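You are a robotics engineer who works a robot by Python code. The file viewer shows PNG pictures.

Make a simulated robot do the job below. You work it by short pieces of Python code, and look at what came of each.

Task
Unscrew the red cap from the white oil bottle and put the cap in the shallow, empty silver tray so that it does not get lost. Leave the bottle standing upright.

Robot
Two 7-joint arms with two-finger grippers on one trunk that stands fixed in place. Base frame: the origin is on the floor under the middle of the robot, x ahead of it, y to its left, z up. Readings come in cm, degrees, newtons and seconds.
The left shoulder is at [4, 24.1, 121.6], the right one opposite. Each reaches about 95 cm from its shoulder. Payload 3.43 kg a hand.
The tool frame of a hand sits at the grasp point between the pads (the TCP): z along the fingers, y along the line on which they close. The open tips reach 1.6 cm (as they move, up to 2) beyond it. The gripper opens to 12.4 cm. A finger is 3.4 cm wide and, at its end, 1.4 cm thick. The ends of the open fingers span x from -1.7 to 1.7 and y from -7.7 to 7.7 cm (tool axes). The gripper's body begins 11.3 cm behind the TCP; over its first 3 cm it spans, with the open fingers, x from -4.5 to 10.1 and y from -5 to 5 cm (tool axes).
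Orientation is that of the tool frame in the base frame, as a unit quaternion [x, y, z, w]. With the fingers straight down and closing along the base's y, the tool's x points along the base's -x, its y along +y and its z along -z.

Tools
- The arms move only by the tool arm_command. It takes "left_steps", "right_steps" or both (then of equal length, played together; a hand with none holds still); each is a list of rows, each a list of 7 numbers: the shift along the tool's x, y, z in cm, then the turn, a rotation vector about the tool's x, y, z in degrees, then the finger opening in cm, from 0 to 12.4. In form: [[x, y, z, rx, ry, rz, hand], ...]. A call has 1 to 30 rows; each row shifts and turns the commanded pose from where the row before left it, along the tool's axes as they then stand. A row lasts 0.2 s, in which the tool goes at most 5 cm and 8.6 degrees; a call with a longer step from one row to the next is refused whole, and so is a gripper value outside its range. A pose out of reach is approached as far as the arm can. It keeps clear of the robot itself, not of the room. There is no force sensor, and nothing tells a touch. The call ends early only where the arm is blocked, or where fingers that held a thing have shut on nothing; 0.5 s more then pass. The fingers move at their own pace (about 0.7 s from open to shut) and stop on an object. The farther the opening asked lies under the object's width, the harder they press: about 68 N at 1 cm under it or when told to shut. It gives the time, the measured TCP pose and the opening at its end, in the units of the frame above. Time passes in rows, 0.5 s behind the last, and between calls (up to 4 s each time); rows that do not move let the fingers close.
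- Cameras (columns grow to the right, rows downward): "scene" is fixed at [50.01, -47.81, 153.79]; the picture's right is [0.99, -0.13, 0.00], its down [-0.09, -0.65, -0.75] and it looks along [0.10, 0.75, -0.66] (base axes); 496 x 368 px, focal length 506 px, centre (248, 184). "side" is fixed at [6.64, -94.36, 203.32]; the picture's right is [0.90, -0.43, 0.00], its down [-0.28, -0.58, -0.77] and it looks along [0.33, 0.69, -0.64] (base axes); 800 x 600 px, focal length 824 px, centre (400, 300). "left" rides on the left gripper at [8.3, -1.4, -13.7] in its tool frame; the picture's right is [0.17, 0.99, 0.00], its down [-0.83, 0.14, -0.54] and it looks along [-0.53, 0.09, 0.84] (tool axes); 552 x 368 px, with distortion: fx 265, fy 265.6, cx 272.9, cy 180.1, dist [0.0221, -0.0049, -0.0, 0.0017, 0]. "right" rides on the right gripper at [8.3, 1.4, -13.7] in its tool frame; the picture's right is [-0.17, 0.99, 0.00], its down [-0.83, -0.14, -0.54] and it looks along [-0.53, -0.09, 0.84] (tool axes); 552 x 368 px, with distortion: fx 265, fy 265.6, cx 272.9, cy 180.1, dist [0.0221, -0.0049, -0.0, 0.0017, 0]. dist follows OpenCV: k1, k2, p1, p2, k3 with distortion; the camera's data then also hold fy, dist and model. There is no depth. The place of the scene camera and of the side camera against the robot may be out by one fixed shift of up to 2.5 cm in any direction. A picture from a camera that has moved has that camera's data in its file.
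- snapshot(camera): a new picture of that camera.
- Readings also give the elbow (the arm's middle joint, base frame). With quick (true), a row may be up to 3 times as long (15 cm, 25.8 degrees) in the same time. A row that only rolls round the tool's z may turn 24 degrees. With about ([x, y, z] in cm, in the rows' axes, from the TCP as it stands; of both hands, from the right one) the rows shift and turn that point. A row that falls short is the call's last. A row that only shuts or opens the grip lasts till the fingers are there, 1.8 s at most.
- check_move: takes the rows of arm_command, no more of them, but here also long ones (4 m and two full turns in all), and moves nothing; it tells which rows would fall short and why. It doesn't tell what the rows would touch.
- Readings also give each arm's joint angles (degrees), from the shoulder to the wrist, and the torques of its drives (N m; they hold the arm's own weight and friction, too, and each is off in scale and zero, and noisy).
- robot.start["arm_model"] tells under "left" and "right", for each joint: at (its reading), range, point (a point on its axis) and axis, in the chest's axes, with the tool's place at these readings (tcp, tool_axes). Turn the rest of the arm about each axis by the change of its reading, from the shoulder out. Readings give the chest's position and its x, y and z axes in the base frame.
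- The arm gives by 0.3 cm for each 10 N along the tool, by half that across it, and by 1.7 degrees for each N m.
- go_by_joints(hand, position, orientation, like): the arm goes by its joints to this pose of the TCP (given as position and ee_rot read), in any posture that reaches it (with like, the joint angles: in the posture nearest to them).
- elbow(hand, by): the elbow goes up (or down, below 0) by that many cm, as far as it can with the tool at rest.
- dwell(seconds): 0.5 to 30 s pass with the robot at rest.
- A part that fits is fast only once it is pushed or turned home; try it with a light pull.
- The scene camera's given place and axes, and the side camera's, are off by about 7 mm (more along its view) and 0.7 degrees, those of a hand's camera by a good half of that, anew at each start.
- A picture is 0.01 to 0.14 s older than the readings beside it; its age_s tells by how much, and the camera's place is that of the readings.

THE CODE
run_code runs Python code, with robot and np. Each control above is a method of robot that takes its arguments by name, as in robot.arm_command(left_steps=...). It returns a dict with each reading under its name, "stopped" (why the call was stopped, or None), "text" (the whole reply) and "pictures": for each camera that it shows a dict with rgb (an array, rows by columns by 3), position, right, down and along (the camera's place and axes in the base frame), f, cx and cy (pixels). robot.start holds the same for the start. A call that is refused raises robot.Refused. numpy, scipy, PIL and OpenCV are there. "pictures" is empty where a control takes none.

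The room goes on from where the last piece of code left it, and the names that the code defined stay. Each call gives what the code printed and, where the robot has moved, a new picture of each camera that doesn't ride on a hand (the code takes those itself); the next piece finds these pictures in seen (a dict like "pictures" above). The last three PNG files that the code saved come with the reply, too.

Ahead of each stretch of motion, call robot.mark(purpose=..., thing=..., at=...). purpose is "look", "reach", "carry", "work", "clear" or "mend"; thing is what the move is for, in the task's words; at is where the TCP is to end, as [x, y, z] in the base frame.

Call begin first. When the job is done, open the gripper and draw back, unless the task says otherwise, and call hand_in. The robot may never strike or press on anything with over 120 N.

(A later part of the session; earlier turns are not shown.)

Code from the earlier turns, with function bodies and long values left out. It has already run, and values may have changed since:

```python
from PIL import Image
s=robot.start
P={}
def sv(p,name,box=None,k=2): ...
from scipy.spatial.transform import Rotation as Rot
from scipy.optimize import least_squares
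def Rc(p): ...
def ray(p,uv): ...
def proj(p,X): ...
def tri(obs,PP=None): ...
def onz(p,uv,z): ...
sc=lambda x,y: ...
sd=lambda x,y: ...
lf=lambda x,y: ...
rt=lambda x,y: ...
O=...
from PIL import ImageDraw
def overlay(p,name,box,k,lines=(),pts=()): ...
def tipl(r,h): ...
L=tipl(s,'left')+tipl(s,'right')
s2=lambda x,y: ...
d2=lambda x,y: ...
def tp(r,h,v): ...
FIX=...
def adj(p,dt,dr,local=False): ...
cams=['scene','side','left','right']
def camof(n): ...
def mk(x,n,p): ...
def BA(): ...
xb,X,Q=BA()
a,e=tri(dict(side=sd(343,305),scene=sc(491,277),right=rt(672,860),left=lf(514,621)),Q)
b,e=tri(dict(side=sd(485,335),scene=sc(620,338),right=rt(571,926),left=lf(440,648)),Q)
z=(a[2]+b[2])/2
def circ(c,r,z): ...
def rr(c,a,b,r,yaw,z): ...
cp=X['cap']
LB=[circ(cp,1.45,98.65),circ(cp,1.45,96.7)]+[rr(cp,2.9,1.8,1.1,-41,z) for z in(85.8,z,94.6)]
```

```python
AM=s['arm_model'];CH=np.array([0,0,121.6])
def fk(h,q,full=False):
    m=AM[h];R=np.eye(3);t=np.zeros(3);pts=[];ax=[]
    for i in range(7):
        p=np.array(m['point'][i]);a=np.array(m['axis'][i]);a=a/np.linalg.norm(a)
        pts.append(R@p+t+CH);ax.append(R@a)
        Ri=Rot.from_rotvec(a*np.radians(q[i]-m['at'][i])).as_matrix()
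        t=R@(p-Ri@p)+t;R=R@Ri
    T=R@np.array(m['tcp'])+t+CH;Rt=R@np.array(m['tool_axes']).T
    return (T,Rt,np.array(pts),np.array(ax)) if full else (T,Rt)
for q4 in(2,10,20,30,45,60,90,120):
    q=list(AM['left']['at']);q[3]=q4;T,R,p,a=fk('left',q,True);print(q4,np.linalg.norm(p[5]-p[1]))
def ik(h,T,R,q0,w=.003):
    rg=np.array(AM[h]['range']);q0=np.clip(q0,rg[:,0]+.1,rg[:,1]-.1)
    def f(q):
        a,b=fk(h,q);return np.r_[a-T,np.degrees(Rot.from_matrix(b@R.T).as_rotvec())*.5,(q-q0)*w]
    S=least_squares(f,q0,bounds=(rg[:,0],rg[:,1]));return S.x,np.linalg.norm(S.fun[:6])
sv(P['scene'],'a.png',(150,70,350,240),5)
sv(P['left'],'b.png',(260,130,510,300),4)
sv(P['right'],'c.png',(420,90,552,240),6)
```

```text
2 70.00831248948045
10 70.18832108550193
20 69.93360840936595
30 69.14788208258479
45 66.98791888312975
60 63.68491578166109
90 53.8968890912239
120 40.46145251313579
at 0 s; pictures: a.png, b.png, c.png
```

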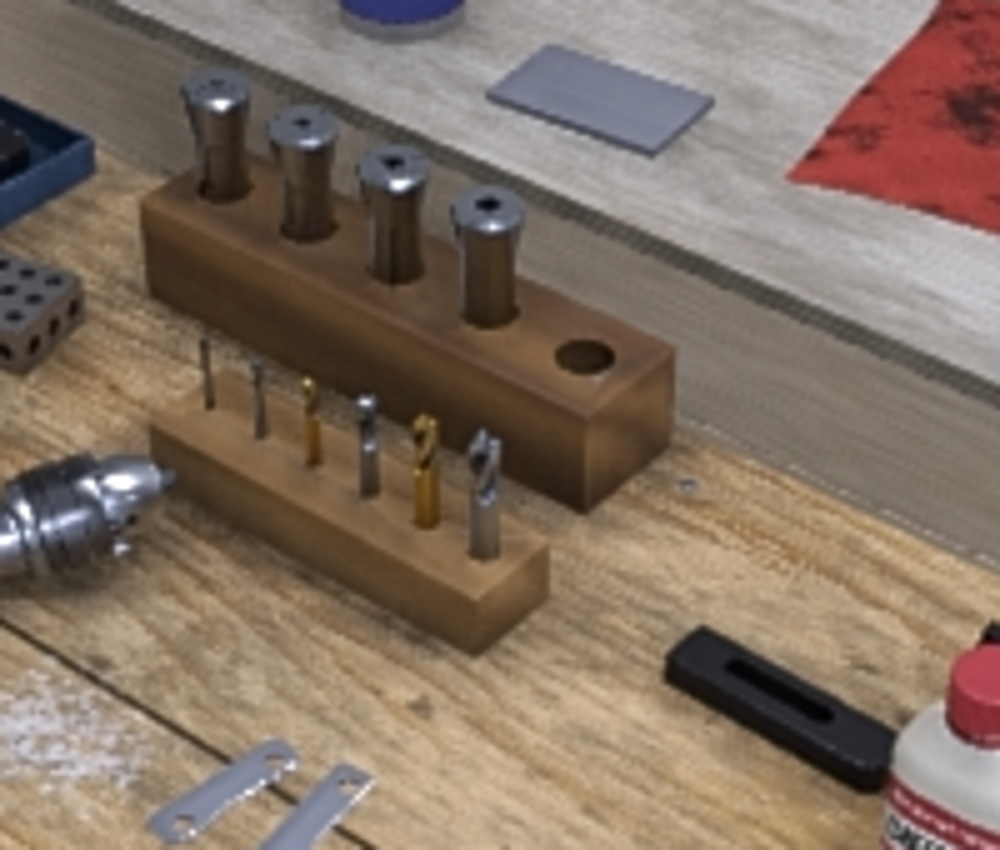

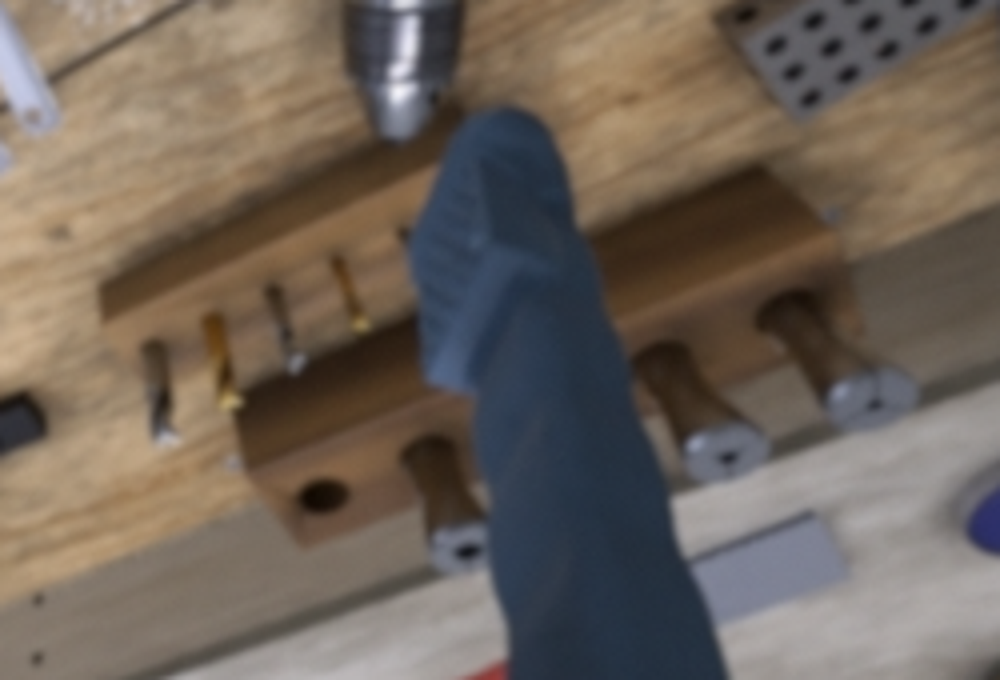

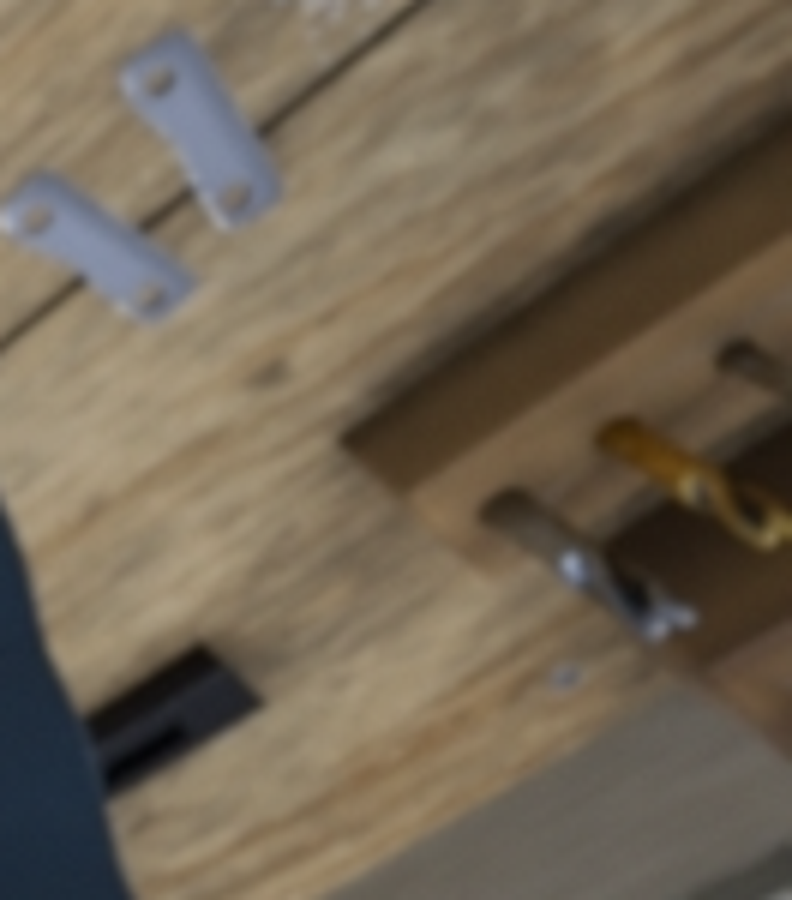

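```python
s3=lambda x,y:(150+x/5,70+y/5); l3=lambda x,y:(260+x/4,130+y/4); r3=lambda x,y:(420+x/6,90+y/6)
for n,o in dict(drill1=dict(scene=s3(485,437),left=l3(167,438),right=r3(672,625)),drill2=dict(scene=s3(425,420),left=l3(231,404)),drill4=dict(scene=s3(308,381),left=l3(361,326)),
  col1=dict(scene=s3(489,205),left=l3(467,551)),col4=dict(scene=s3(217,83),left=l3(874,404)),rackc=dict(scene=s3(477,655),left=l3(102,288),right=r3(340,440)),
  blk=dict(scene=sc(588,125),side=sd(357,138)),clamp=dict(scene=sc(303,126),side=sd(48,207)),clamp2=dict(side=sd(280,320),left=lf(675,555))).items():
    a,e=tri(o,Q);print(n,a.round(1),e)
def Rside(head,pitch):
    # fingers along heading, pitched down, camera on top
    h,p=np.radians([head,pitch]);z=np.array([np.cos(h)*np.cos(p),np.sin(h)*np.cos(p),-np.sin(p)]);x=np.array([np.cos(h)*np.sin(p),np.sin(h)*np.sin(p),np.cos(p)])
    return np.c_[x,np.cross(z,x),z]
for h in('left','right'):
    for xy in[(74.6,5.8),(70,5.8),(66,6),(63,8),(64.4,-6.75)]:
        q,e=ik(h,np.array([*xy,98.4]),Rside(180,90),s[h+'_joint angles']);print(h,'top',xy,q.round(),round(e,2))
for h,hd in(('left',-44),('right',46)):
    for pit in(10,20,30,40):
      for xy in[(74.6,5.8),(65,6)]:
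        q0=np.array(s[h+'_joint angles']);q0[6]+=180;q0[5]=30
        q,e=ik(h,np.array([*xy,91]),Rside(hd,pit),q0);print(h,pit,xy,q.round(),round(e,2),fk(h,q,True)[2][[3,5]].round().tolist())
```

```text
drill1 [60.7 25.2 94.7] {'scene': array([0. , 0.1]), 'left': array([-0.1,  0.3]), 'right': array([ 0.1, -0.3])}
drill2 [58.6 27.3 94.2] {'scene': array([ 0.2, -0.4]), 'left': array([-0.2, -0.6])}
drill4 [54.3 31.6 93.4] {'scene': array([ 0.1, -0.3]), 'left': array([-0.2, -0.4])}
col1 [62.6 38.4 96.6] {'scene': array([ 0. , -0.1]), 'left': array([-0.1, -0.2])}
col4 [51.8 49.8 96.5] {'scene': array([-0.,  0.]), 'left': array([-0., -0.])}
rackc [60.  22.6 85.8] {'scene': array([ 0.2, -0.3]), 'left': array([-0.1, -0.5]), 'right': array([0.1, 0.1])}
blk [78.9 17.3 89.9] {'scene': array([-0. , -0.2]), 'side': array([0. , 0.2])}
clamp [68.9 21.6 87.2] {'scene': array([-0., -0.]), 'side': array([-0. ,  0.1])}
clamp2 [73.8 13.3 86.7] {'side': array([ 0.2, -0.4]), 'left': array([-0.1, -0.5])}
left top (74.6, 5.8) [ 100.    0. -119.   37.  -90.   91. -172.] 3.83
left top (70, 5.8) [ 101.    2. -119.   43.  -91.   94. -172.] 0.98
left top (66, 6) [  94.   10.  -95.   56. -119.  107. -168.] 0.0
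left top (63, 8) [  94.   17.  -95.   69. -119.  107. -162.] 0.0
left top (64.4, -6.75) [  93.   -8.  -95.   40. -119.  108. -167.] 0.01
right top (74.6, 5.8) [  96.  -14. -118.   23.  -90.   93. -172.] 5.37
right top (70, 5.8) [  97.  -14. -118.   26.  -91.   97. -172.] 2.33
right top (66, 6) [  93.  -11.  -96.   32. -117.  108. -172.] 0.01
right top (63, 8) [  93.   -8.  -96.   44. -117.  107. -163.] 0.01
right top (64.4, -6.75) [  94.   14.  -96.   63. -118.  106. -165.] 0.0
left 10 (74.6, 5.8) [  59.   34.  -82.   75. -126.   -7.   17.] 0.0 [[32.0, 42.0, 105.0], [57.0, 23.0, 95.0]]
left 10 (65, 6) [  37.   40.  -59.   97. -154.    9.   21.] 0.01 [[23.0, 45.0, 99.0], [48.0, 23.0, 95.0]]
left 20 (74.6, 5.8) [  69.   34.  -91.   77. -130.    4.   24.] 0.0 [[34.0, 42.0, 110.0], [58.0, 22.0, 99.0]]
left 20 (65, 6) [  52.   43.  -74.  100. -159.   20.   33.] 0.0 [[27.0, 47.0, 105.0], [48.0, 22.0, 99.0]]
left 30 (74.6, 5.8) [  83.   32. -109.   78. -117.    8.   24.] 0.0 [[36.0, 41.0, 117.0], [59.0, 21.0, 103.0]]
left 30 (65, 6) [  69.   44.  -91.  101. -152.   26.   36.] 0.0 [[31.0, 47.0, 111.0], [50.0, 21.0, 103.0]]
left 40 (74.6, 5.8) [  83.   30. -103.   75. -104.   26.   -1.] 0.01 [[37.0, 40.0, 117.0], [61.0, 19.0, 107.0]]
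left 40 (65, 6) [  84.   40. -105.   99. -137.   31.   32.] 0.0 [[34.0, 45.0, 117.0], [52.0, 19.0, 107.0]]
right 10 (74.6, 5.8) [  54.   19.  -72.   69. -138.    2.   15.] 0.0 [[33.0, -33.0, 102.0], [58.0, -12.0, 95.0]]
right 10 (65, 6) [  37.   24.  -57.   92. -164.   18.   18.] 0.01 [[26.0, -36.0, 95.0], [48.0, -11.0, 95.0]]
right 20 (74.6, 5.8) [  65.   21.  -84.   71. -143.   12.   26.] 0.0 [[36.0, -34.0, 107.0], [59.0, -11.0, 99.0]]
right 20 (65, 6) [  48.   27.  -67.   95. -164.   31.   23.] 0.01 [[30.0, -38.0, 100.0], [49.0, -11.0, 99.0]]
right 30 (74.6, 5.8) [  78.   19. -101.   71. -129.   17.   28.] 0.0 [[39.0, -33.0, 114.0], [60.0, -9.0, 103.0]]
right 30 (65, 6) [  69.   28.  -91.   95. -160.   34.   41.] 0.0 [[36.0, -39.0, 110.0], [50.0, -9.0, 103.0]]
right 40 (74.6, 5.8) [  84.   15. -106.   67. -109.   26.   10.] 0.0 [[40.0, -31.0, 117.0], [62.0, -8.0, 107.0]]
right 40 (65, 6) [  83.   24. -104.   93. -144.   37.   39.] 0.0 [[38.0, -36.0, 117.0], [52.0, -7.0, 107.0]]
at 0 s; pictures: none, as the robot has not moved
```

```python
from scipy.spatial.transform import Slerp
from scipy.interpolate import CubicSpline
def Rdown(head,pitch): return Rside(head,pitch)@np.diag([-1,-1,1.])
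CMD={h:[np.array(s[h+'_position'],float),Rot.from_quat(s[h+'_ee_rot']).as_matrix(),12.4] for h in('left','right')}
def rows_of(h,poses,start=None):
    T,R,w=start or CMD[h];rows=[]
    for T2,R2,w2 in poses:
        rows.append([*map(float,R.T@(T2-T)),*map(float,np.degrees(Rot.from_matrix(R.T@R2).as_rotvec())),float(w2)]);T,R=T2,R2
    return rows
def bez(pts,u):
    p=[np.array(a,float) for a in pts]
    while len(p)>1:p=[(1-u)*a+u*b for a,b in zip(p,p[1:])]
    return p[0]
def path(h,pts,R2=None,w2=None,n=10,start=None,ease=True):
    T,R,w=start or CMD[h];R2=R if R2 is None else R2;w2=w if w2 is None else w2
    sl=Slerp([0,1],Rot.from_matrix([R,R2]));out=[]
    for i in range(1,n+1):
        t=i/n;u=t*t*(3-2*t) if ease else t
        out.append([bez([T]+list(pts),u),sl(min(u,1)).as_matrix(),w+(w2-w)*u])
    return out
def simq(h,poses,q):
    out=[]
    for T,R,w in poses:
        q,e=ik(h,T,R,np.array(q,float),w=.01);out.append((q,e))
    return out
B0=np.array([74.6,5.8,91.3])
for pit in(30,35,40):
    RL=Rdown(-44,pit);pre=B0-8*RL[:,2]
    p1=path('left',[pre+[-10,3,6],pre],RL,8,14)
    p2=path('left',[B0],n=4,start=p1[-1]);p3=path('left',[B0+[0,0,4],[60,7,95]],n=7,start=p2[-1])
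    r=robot.check_move(left_steps=rows_of('left',p1+p2+p3));print(pit,r['text'])
    sq=simq('left',p1+p2+p3,s['left_joint angles'])
    for i in(6,10,13,17,24):print('  ',sq[i][0].round(),round(sq[i][1],2))
```

```text
30 every row is in reach
   [  89.   48.  -85.  116. -131.   82. -153.] 0.0
   [  72.   47.  -82.  101. -131.   42. -166.] 0.01
   [  73.   46.  -88.   94. -121.   25. -172.] 0.01
   [  76.   33.  -97.   78. -113.   16. -172.] 0.01
   [  65.   50.  -83.  114. -154.   37. -148.] 0.0
35 every row is in reach
   [  90.   47.  -85.  114. -129.   85. -155.] 0.0
   [  75.   45.  -81.   99. -128.   49. -171.] 0.01
   [  82.   44.  -96.   93. -116.   28. -172.] 0.01
   [  84.   31. -107.   77. -105.   16. -172.] 0.03
   [  78.   49.  -96.  114. -149.   37. -144.] 0.0
40 left hand would fall short: row 18 (row 18: joint 7 at its end (1 is at the shoulder); short by 1.1 cm and 0.0 degrees; another posture of the arm reaches the last pose)
   [  92.   45.  -86.  111. -127.   88. -158.] 0.0
   [  82.   43.  -88.   97. -123.   51. -172.] 0.02
   [  92.   40. -108.   91. -107.   27. -172.] 0.02
   [  94.   26. -122.   76.  -92.   13. -172.] 0.27
   [  93.   45. -111.  113. -144.   34. -137.] 0.0
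at 0 s; pictures: scene, side
```

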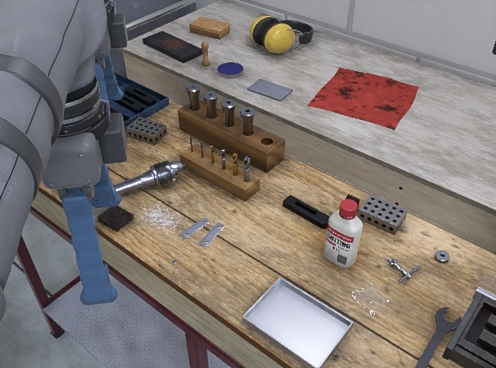

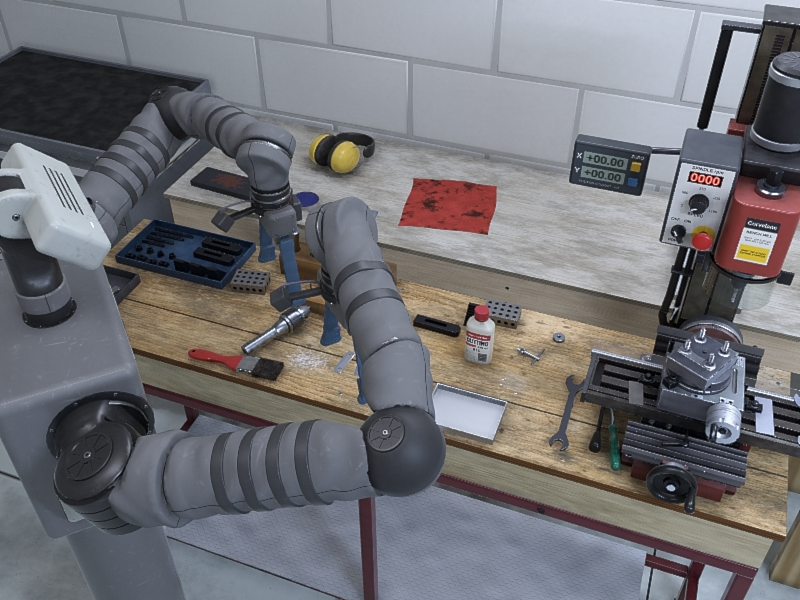

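```python
SPH=[([0,0,-14.5],6.3),([0,0,-19],5),([0,0,-24.5],5.2),([9.0,-1.5,-14.8],3.2),([8,-1,-18],2.8)]
OBS=np.array([[60.7,25.2,94.7],[60.7,25.2,92],[58.6,27.3,94.2],[56.4,29.4,93.8],[54.3,31.6,93.4],[62.6,38.4,96.6],[51.8,49.8,96.5],[60,22.6,88.9],[57,25.6,88.9],[54,28.6,88.9],[46,29,90.5]])
def clear(poses):
    out=[]
    for T,R,w in poses:
        d=min(np.linalg.norm(OBS-(T+R@np.array(c,float)),axis=1).min()-r for c,r in SPH);z=min((T+R@np.array(c,float))[2]-r for c,r in SPH)-85.7
        out.append((round(d,1),round(z,1)))
    return out
B0=np.array([74.6,5.8,91.6])
RL=Rdown(-44,31);pre=B0-7*RL[:,2]
p1=path('left',[pre+[-10,4,6],pre],RL,8,14)
p2=path('left',[B0],n=4,start=p1[-1]);p3=path('left',[B0+[0,0,4],[70,4,95.5],[60,6.5,95]],n=10,start=p2[-1])
print([(float(a),float(b)) for a,b in clear(p1+p2+p3)])
rw=np.array(rows_of('left',p1));print(np.linalg.norm(rw[:,:3],axis=1).max(),np.linalg.norm(rw[:,3:6],axis=1).max())
print(robot.check_move(left_steps=rows_of('left',p1+p2+p3))['text'])
```

```text
[(33.0, 34.8), (31.9, 33.9), (30.0, 32.4), (27.4, 30.5), (24.3, 28.2), (21.0, 25.7), (17.6, 22.2), (14.3, 18.7), (11.3, 15.3), (8.7, 12.3), (6.2, 9.8), (4.1, 7.9), (3.0, 6.6), (2.6, 6.2), (2.7, 5.7), (2.7, 4.4), (2.9, 3.2), (3.3, 2.6), (3.4, 2.9), (3.8, 3.7), (4.2, 4.7), (4.9, 5.5), (5.9, 6.0), (7.0, 6.2), (8.0, 6.2), (8.6, 6.1), (9.2, 6.0), (9.1, 6.0)]
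4.142220965401789 7.793152382799049
every row is in reach
at 0 s; pictures: scene, side
```

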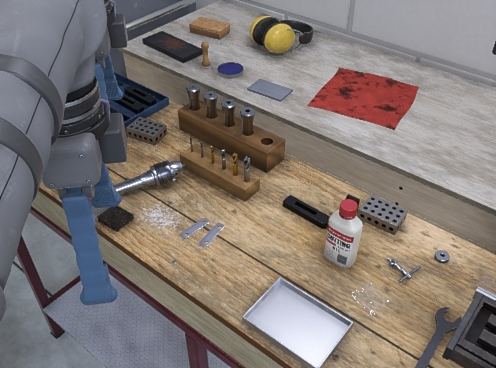

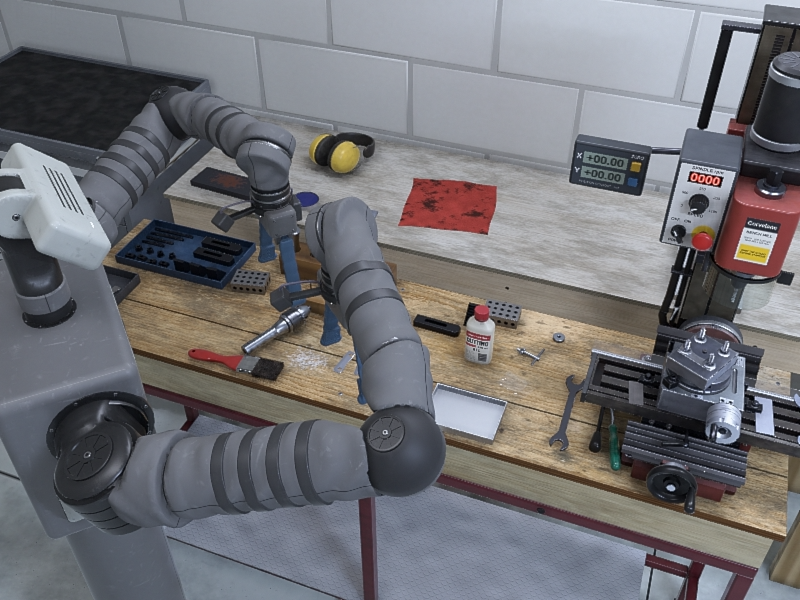

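```python
def go(left=None,right=None,**kw):
    a={}
    if left:a['left_steps']=rows_of('left',left)
    if right:a['right_steps']=rows_of('right',right)
    r=robot.arm_command(**a,**kw)
    print('t',r['time_s'],'stopped',r['stopped'])
    for h,p in(('left',left),('right',right)):
        if p and not r['stopped']:CMD[h]=[p[-1][0].copy(),p[-1][1].copy(),p[-1][2]]
        R=Rot.from_quat(r[h+'_ee_rot']).as_matrix()
        print(h,r[h+'_position'],'err',(np.array(r[h+'_position'])-CMD[h][0]).round(2),np.degrees(Rot.from_matrix(R@CMD[h][1].T).as_rotvec()).round(1),'w',r[h+'_width'],'\n   q',r[h+'_joint angles'],'tau',r[h+'_joint torques'])
    if r['stopped']:print(r['text'])
    return r
pre=B0-7*RL[:,2]+[0,0,.8]
p1=path('left',[pre+[-10,4,6],pre],RL,8,14)
robot.mark(purpose='reach',thing='white oil bottle',at=B0.tolist())
r=go(left=p1);r1=r
print(r['pictures'].keys())
P['left#1']=robot.snapshot(camera='left')['pictures']['left']
Q['left#1']=mk(xb,'left',P['left#1'])
LB=[circ(cp,1.43,98.65),circ(cp,1.43,96.85)]+[rr(cp,2.8,1.8,1.3,-44,z) for z in(85.8,93.5)]
overlay(Q['left#1'],'a.png',(0,0,552,368),2,LB)
```

```text
t 3.3 stopped None
left [70.1, 9.89, 95.94] err [-0.18 -0.08 -0.07] [0.1 0.3 0.1] w 8.08 
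   q [77.0, 44.3, -91.6, 93.0, -119.3, 25.2, -171.2] tau [20.26, 2.5, 8.1, 3.29, 0.1, -0.75, 0.03]
right [40.0, -11.44, 114.46] err [0. 0. 0.] [0. 0. 0.] w 12.38 
   q [110.1, 36.9, -83.4, 117.1, -109.2, 122.4, -140.8] tau [25.72, -0.85, 8.18, -3.81, -0.06, -0.13, 0.04]
dict_keys([])
at 3 s; pictures: scene, side, a.png
```

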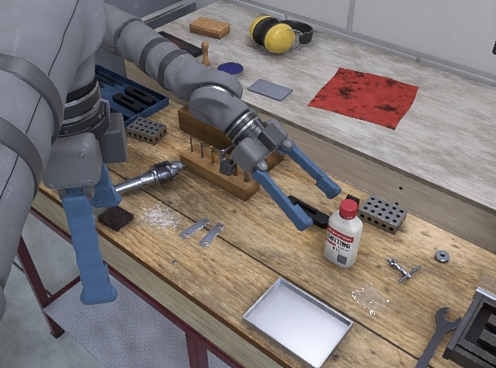

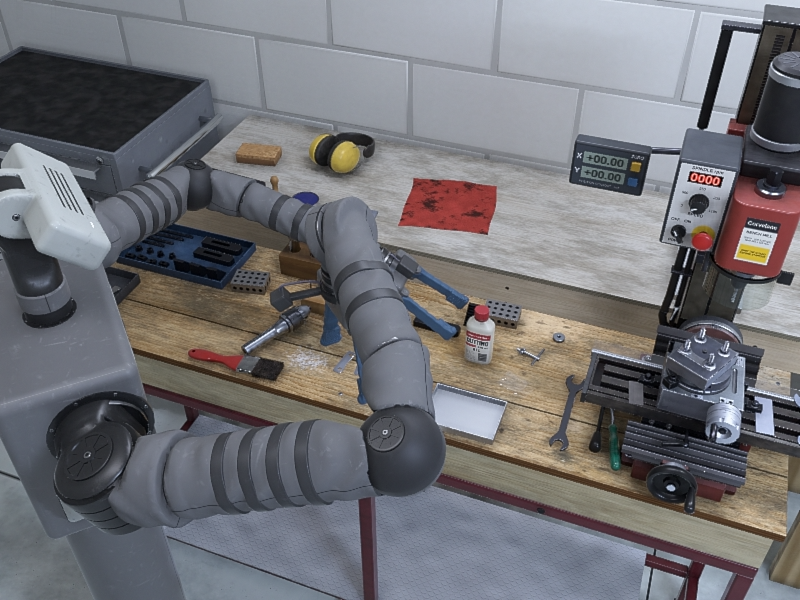

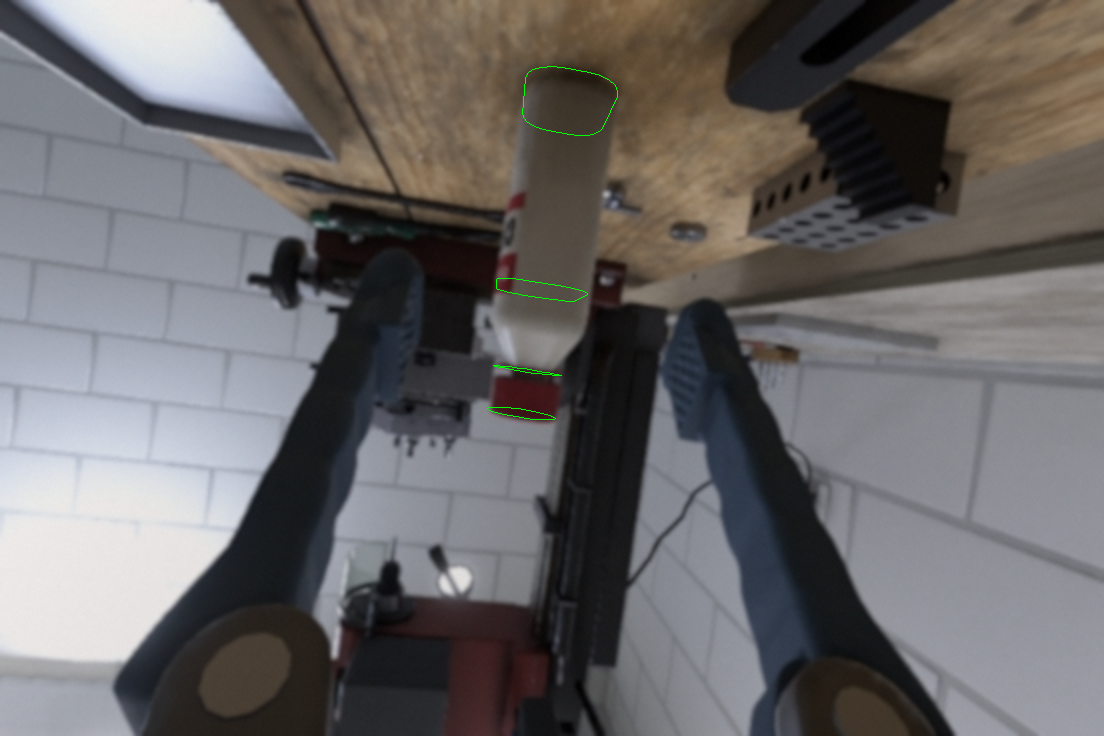

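```python
B0=np.array([74.6,5.85,91.6])
p2=path('left',[B0],w2=6.0,n=5)
p2.append([B0,RL,2.9])
robot.mark(purpose='reach',thing='white oil bottle',at=B0.tolist())
r=go(left=p2);r2=r
def snap(c,tag):
    n=c+'#'+tag;P_=robot.snapshot(camera=c)['pictures'][c];RAW[n]=P_;Q[n]=mk(xb,c,P_);return Q[n]
RAW={}
overlay(snap('left','2'),'a.png',(0,0,552,368),2,LB)
overlay(snap('scene','2'),'b.png',(250,150,420,290),6,LB)
```

```text
t 5.2 stopped None
left [74.46, 5.87, 91.45] err [-0.14  0.02 -0.15] [ 0.   0.2 -0. ] w 3.6 
   q [83.7, 31.9, -108.5, 78.2, -109.8, 10.6, -164.9] tau [21.7, 1.11, 7.84, 1.92, -0.02, -0.58, 0.15]
right [40.0, -11.44, 114.46] err [0. 0. 0.] [0. 0. 0.] w 12.38 
   q [110.1, 36.9, -83.4, 117.1, -109.2, 122.4, -140.8] tau [25.84, -0.06, 7.56, -4.09, -0.21, -0.15, -0.1]
at 5 s; pictures: scene, side, a.png, b.png
```

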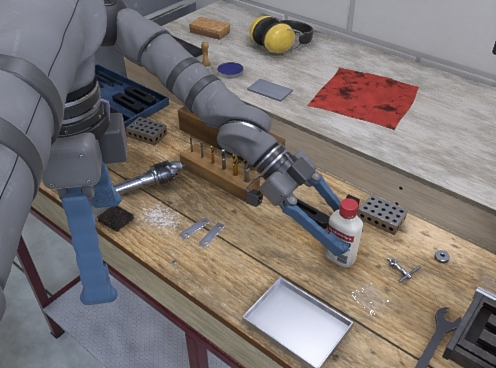

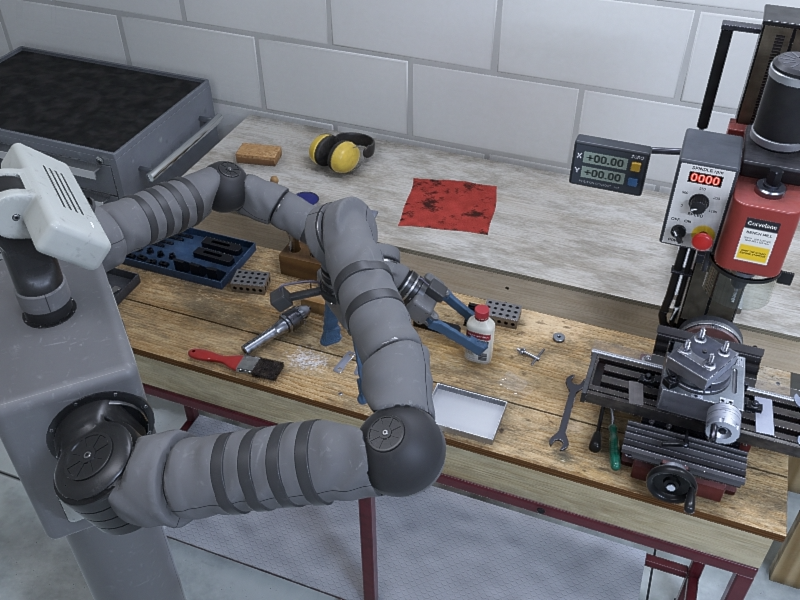

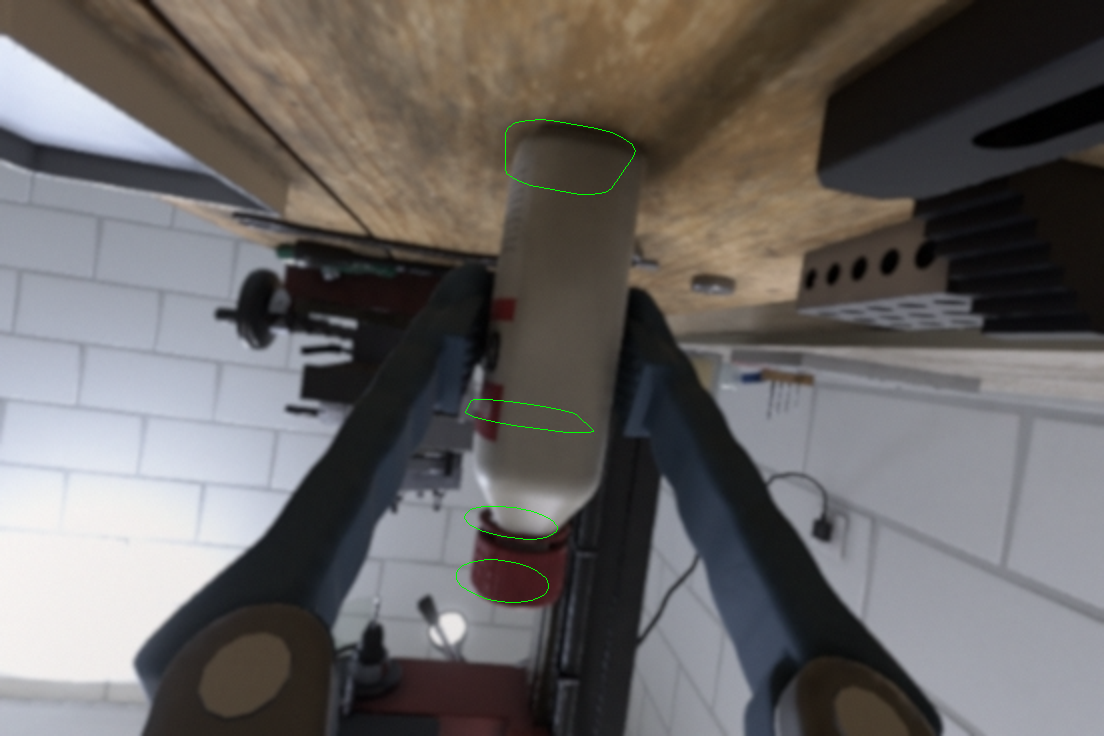

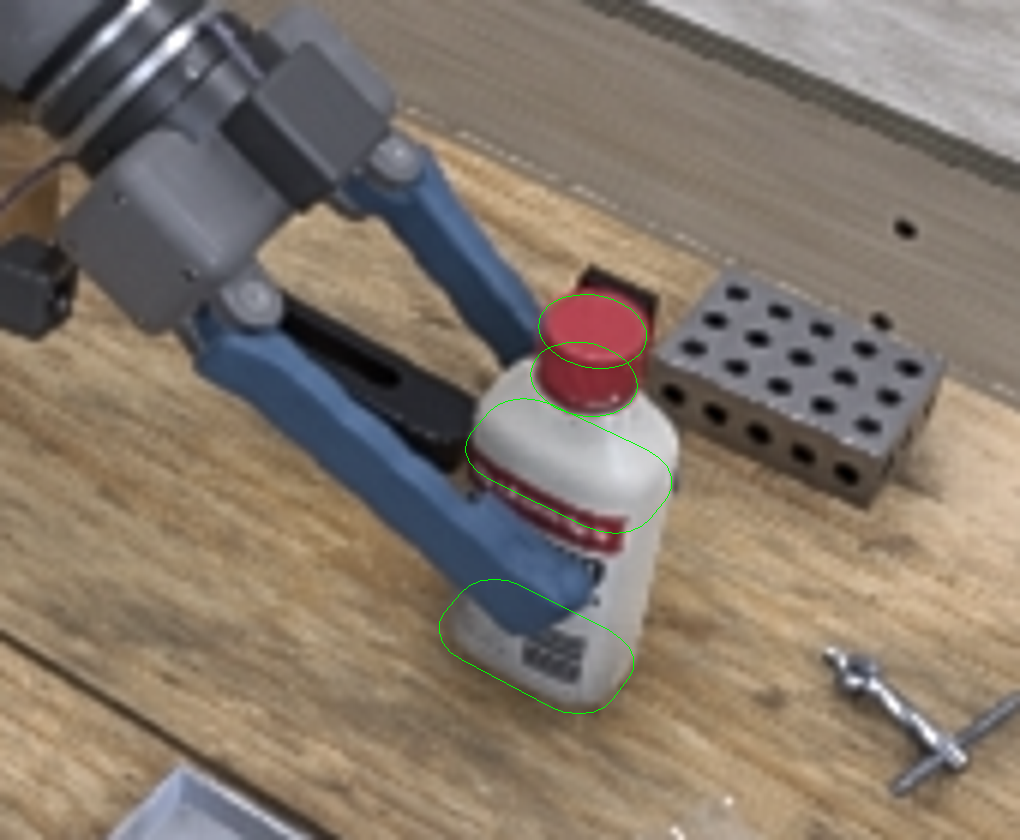

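```python
H=np.array([60,6.5,95.])
pl=path('left',[B0+[0,0,4],[70,4.5,95.5],H],w2=2.9,n=14)
pl+= [pl[-1]]*16
Rz=lambda a:Rot.from_euler('z',a,degrees=True).as_matrix()
RT=np.diag([-1.,1,-1])
y0=np.degrees(Rot.from_matrix(CMD['right'][1]@RT.T).as_rotvec())[2];print(y0)
hov=H+[0,0,12.5]
pr=path('right',[[56,2,115],hov],w2=6,n=30)
for i,p in enumerate(pr):p[1]=Rz(y0-8.5*(i+1))@RT
print(robot.check_move(left_steps=rows_of('left',pl),right_steps=rows_of('right',pr))['text'])
sq=simq('right',pr,r['right_joint angles']);print(sq[-1])
for ext in(60,68,76):
    t=pr[2::3]+[[H+[0,0,6.9],Rz(y0-255-ext)@RT,5]]
    rows=rows_of('right',t)+[[0,0,0,0,0,-110,3]]*3
    lr=rows_of('left',pl[2::3]+[pl[-1]]*4)
    print(ext,robot.check_move(left_steps=lr,right_steps=rows)['text'])
```

```text
1.604177025611275
every row is in reach
(array([  87.40049543,   -4.76255243,  -63.48714134,   55.97739572,
       -164.        ,  142.81145537,   74.2142764 ]), np.float64(0.0027348411529789403))
60 every row is in reach
68 every row is in reach
76 every row is in reach
at 5 s; pictures: scene, side
```

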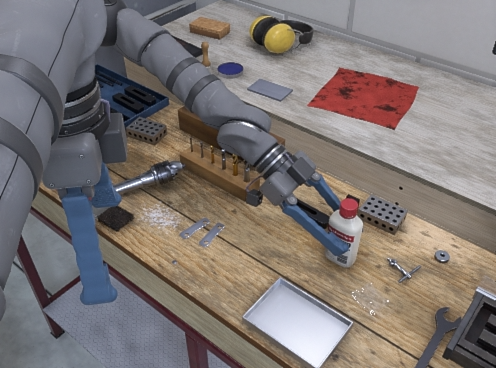

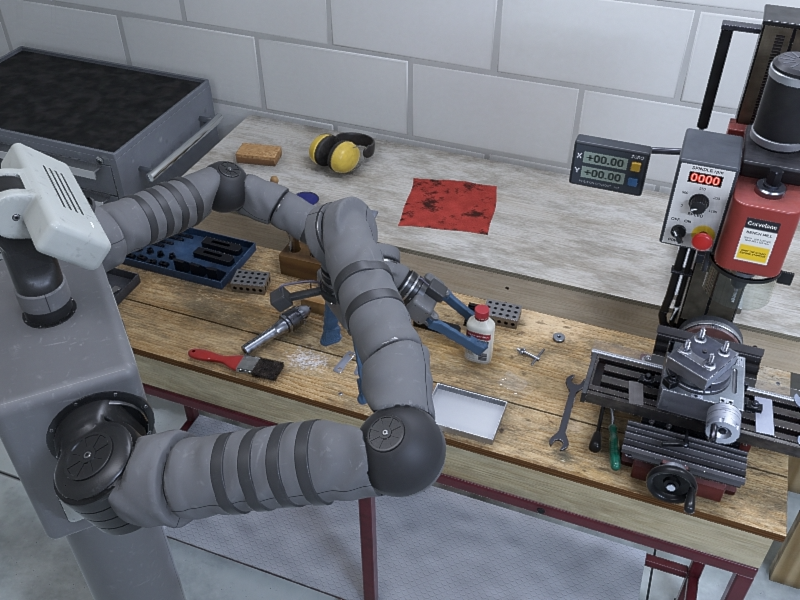

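```python
robot.mark(purpose='reach',thing='red cap',at=(H+[0,0,6.9]).tolist())
r=go(left=pl,right=pr);r3_=r
def LBs(c,zt): return [circ(c,1.43,zt),circ(c,1.43,zt-1.7)]+[rr(c,2.8,1.8,1.3,-44,z) for z in(zt-12.95,zt-5.25)]
cH=np.array(r['left_position'])+np.array([74.85,6.05,98.75])-np.array(r2['left_position']);print(cH)
L2=LBs(cH,cH[2])
overlay(snap('left','3'),'a.png',(0,0,552,368),2,L2+tipl(r,'right'))
overlay(snap('right','3'),'b.png',(0,0,552,368),2,L2+tipl(r,'right'))
overlay(snap('scene','3'),'c.png',(170,110,340,260),6,L2+tipl(r,'right'))
```

```text
t 11.7 stopped None
left [59.86, 6.49, 94.9] err [-0.14 -0.01 -0.1 ] [-0.   0.2 -0.2] w 3.6 
   q [74.7, 49.3, -94.3, 114.2, -155.9, 34.2, -138.9] tau [17.16, 3.34, 8.33, 4.49, -0.37, -0.57, 0.09]
right [60.23, 6.25, 107.44] err [ 0.23 -0.25 -0.06] [ 0.1 -0.1 -0.1] w 6.0 
   q [94.4, -2.2, -77.8, 56.1, -139.0, 128.4, 85.9] tau [37.13, 1.42, 7.31, -0.68, -0.28, -0.01, 0.04]
[ 60.25   6.67 102.2 ]
at 12 s; pictures: scene, side, a.png, b.png, c.png
```

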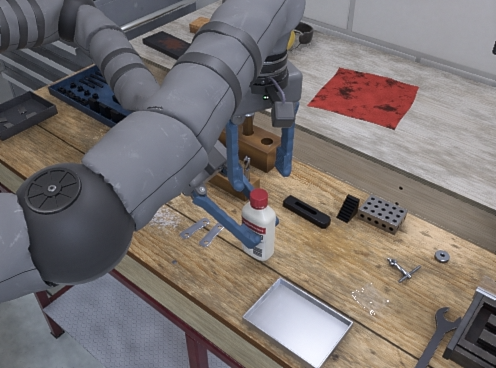

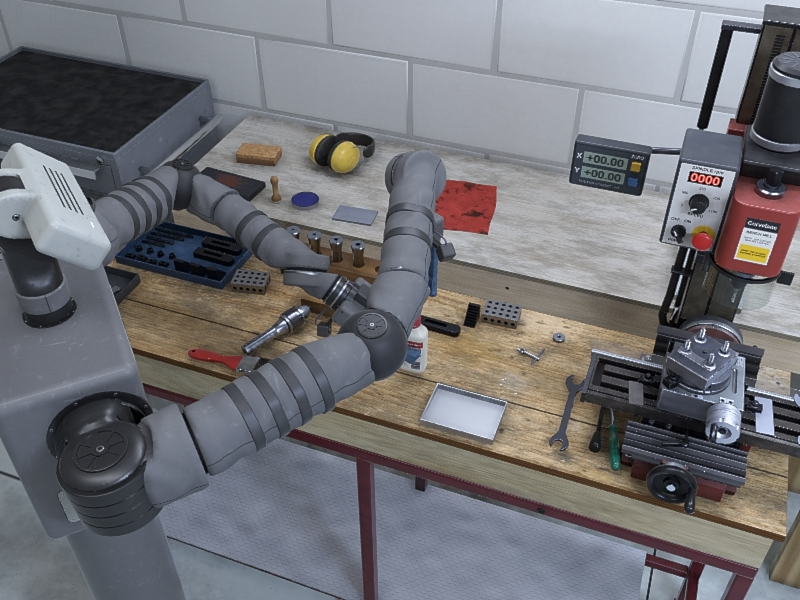

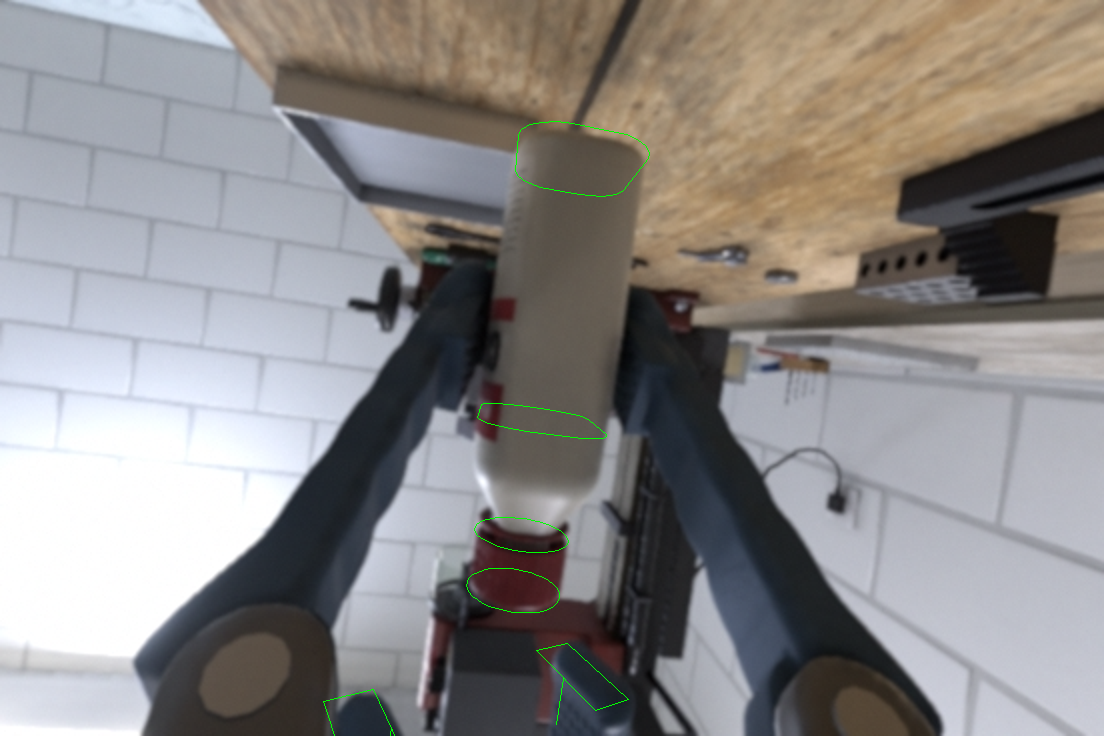

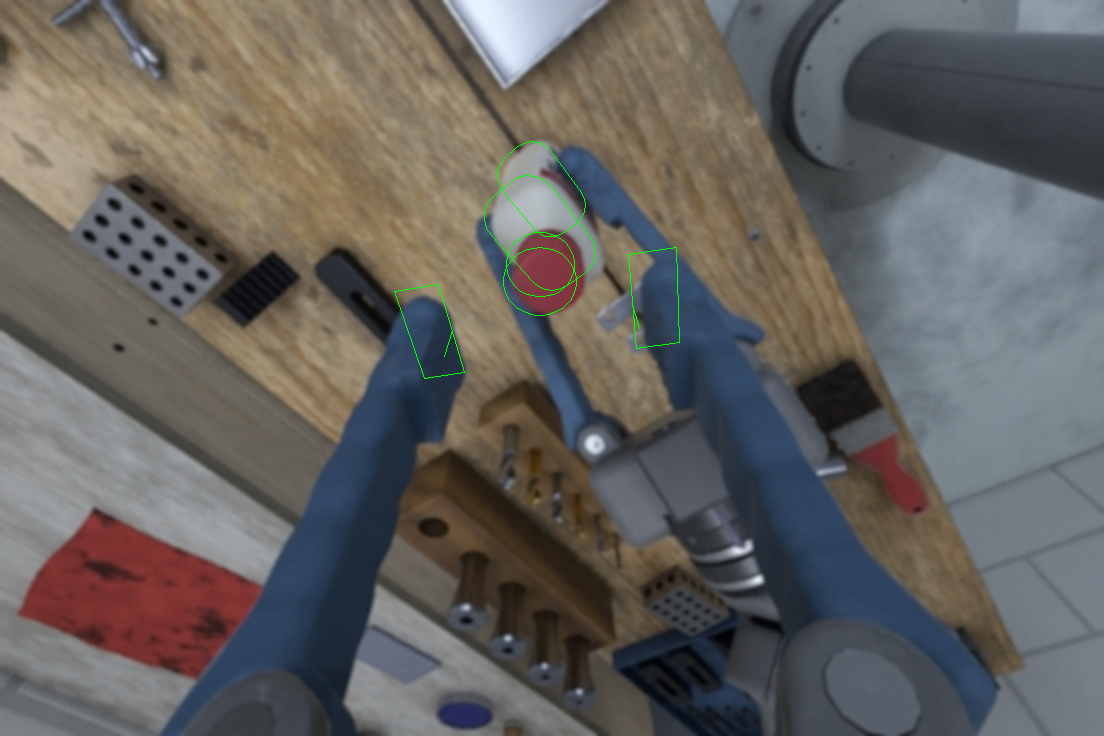

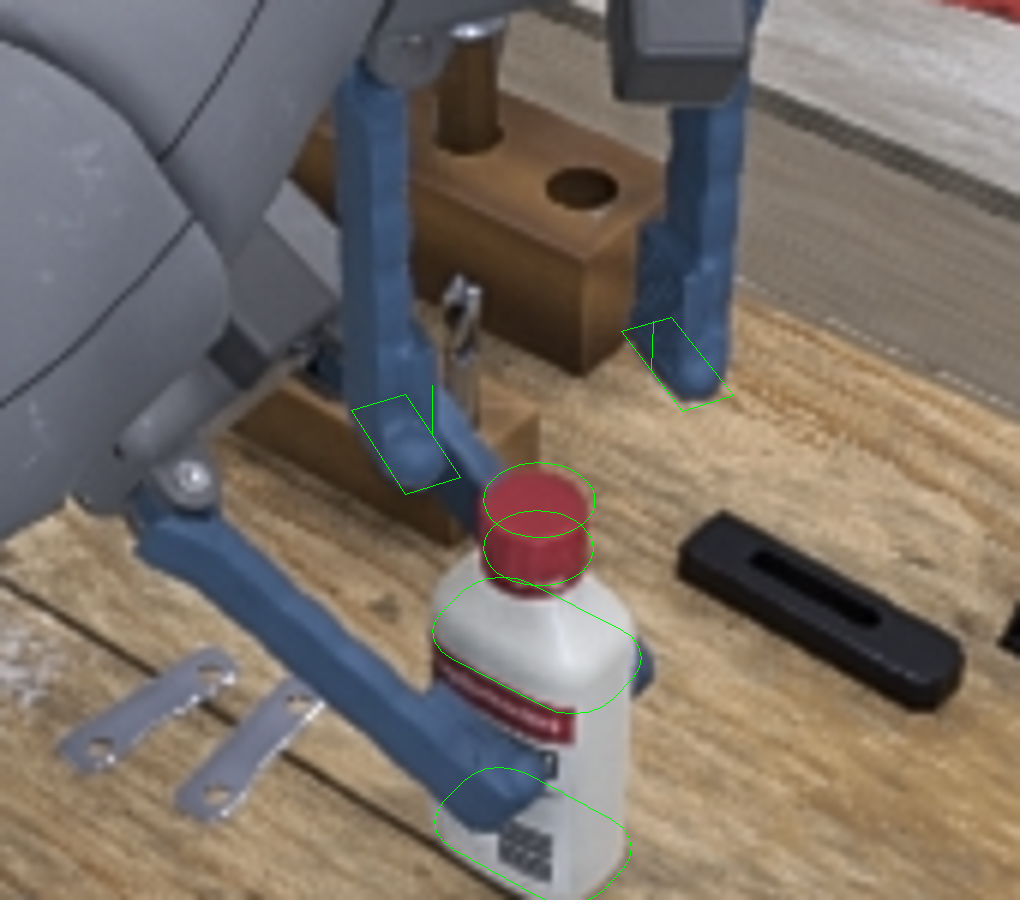

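```python
print(tri({'left#3':(517/2,586/2),'right#3':(547/2,279/2),'scene#3':(170+535/6,110+505/6)},Q))
capT=np.array([60.13,6.52,102.08])
off=np.array(r['right_position'])-CMD['right'][0]
G=capT+[0,0,-.45]-off
pr=path('right',[[G[0],G[1],104.5],G],w2=4.8,n=10)
yaw=y0-255
for i,p in enumerate(pr):p[1]=Rz(yaw-7.8*(i+1))@RT
yaw-=78
robot.mark(purpose='reach',thing='red cap',at=(G+off).tolist())
r=go(right=pr)
L2=LBs(capT,capT[2])[:2]
overlay(snap('left','4'),'a.png',(150,200,380,368),4,L2)
overlay(snap('right','4'),'b.png',(160,90,400,280),4,L2)
overlay(snap('scene','4'),'c.png',(200,150,320,260),8,L2)
```

```text
(array([ 60.09809319,   6.72004881, 101.98106624]), {'left#3': array([-2.3, -1.2]), 'right#3': array([-1.7,  1.5]), 'scene#3': array([-0.3,  0. ])})
t 14.2 stopped None
left [59.86, 6.49, 94.9] err [-0.14 -0.01 -0.1 ] [-0.   0.2 -0.2] w 3.6 
   q [74.7, 49.3, -94.3, 114.2, -155.9, 34.2, -138.9] tau [17.11, 2.92, 8.51, 4.69, -0.37, -0.55, 0.09]
right [59.9, 6.6, 101.71] err [-0.   -0.17  0.02] [ 0.  -0.1 -0.1] w 4.9 
   q [85.7, -2.3, -73.1, 58.7, -148.4, 128.0, 164.7] tau [35.72, -1.21, 7.29, -0.16, -0.26, -0.18, -0.08]
at 14 s; pictures: scene, side, a.png, b.png, c.png
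```

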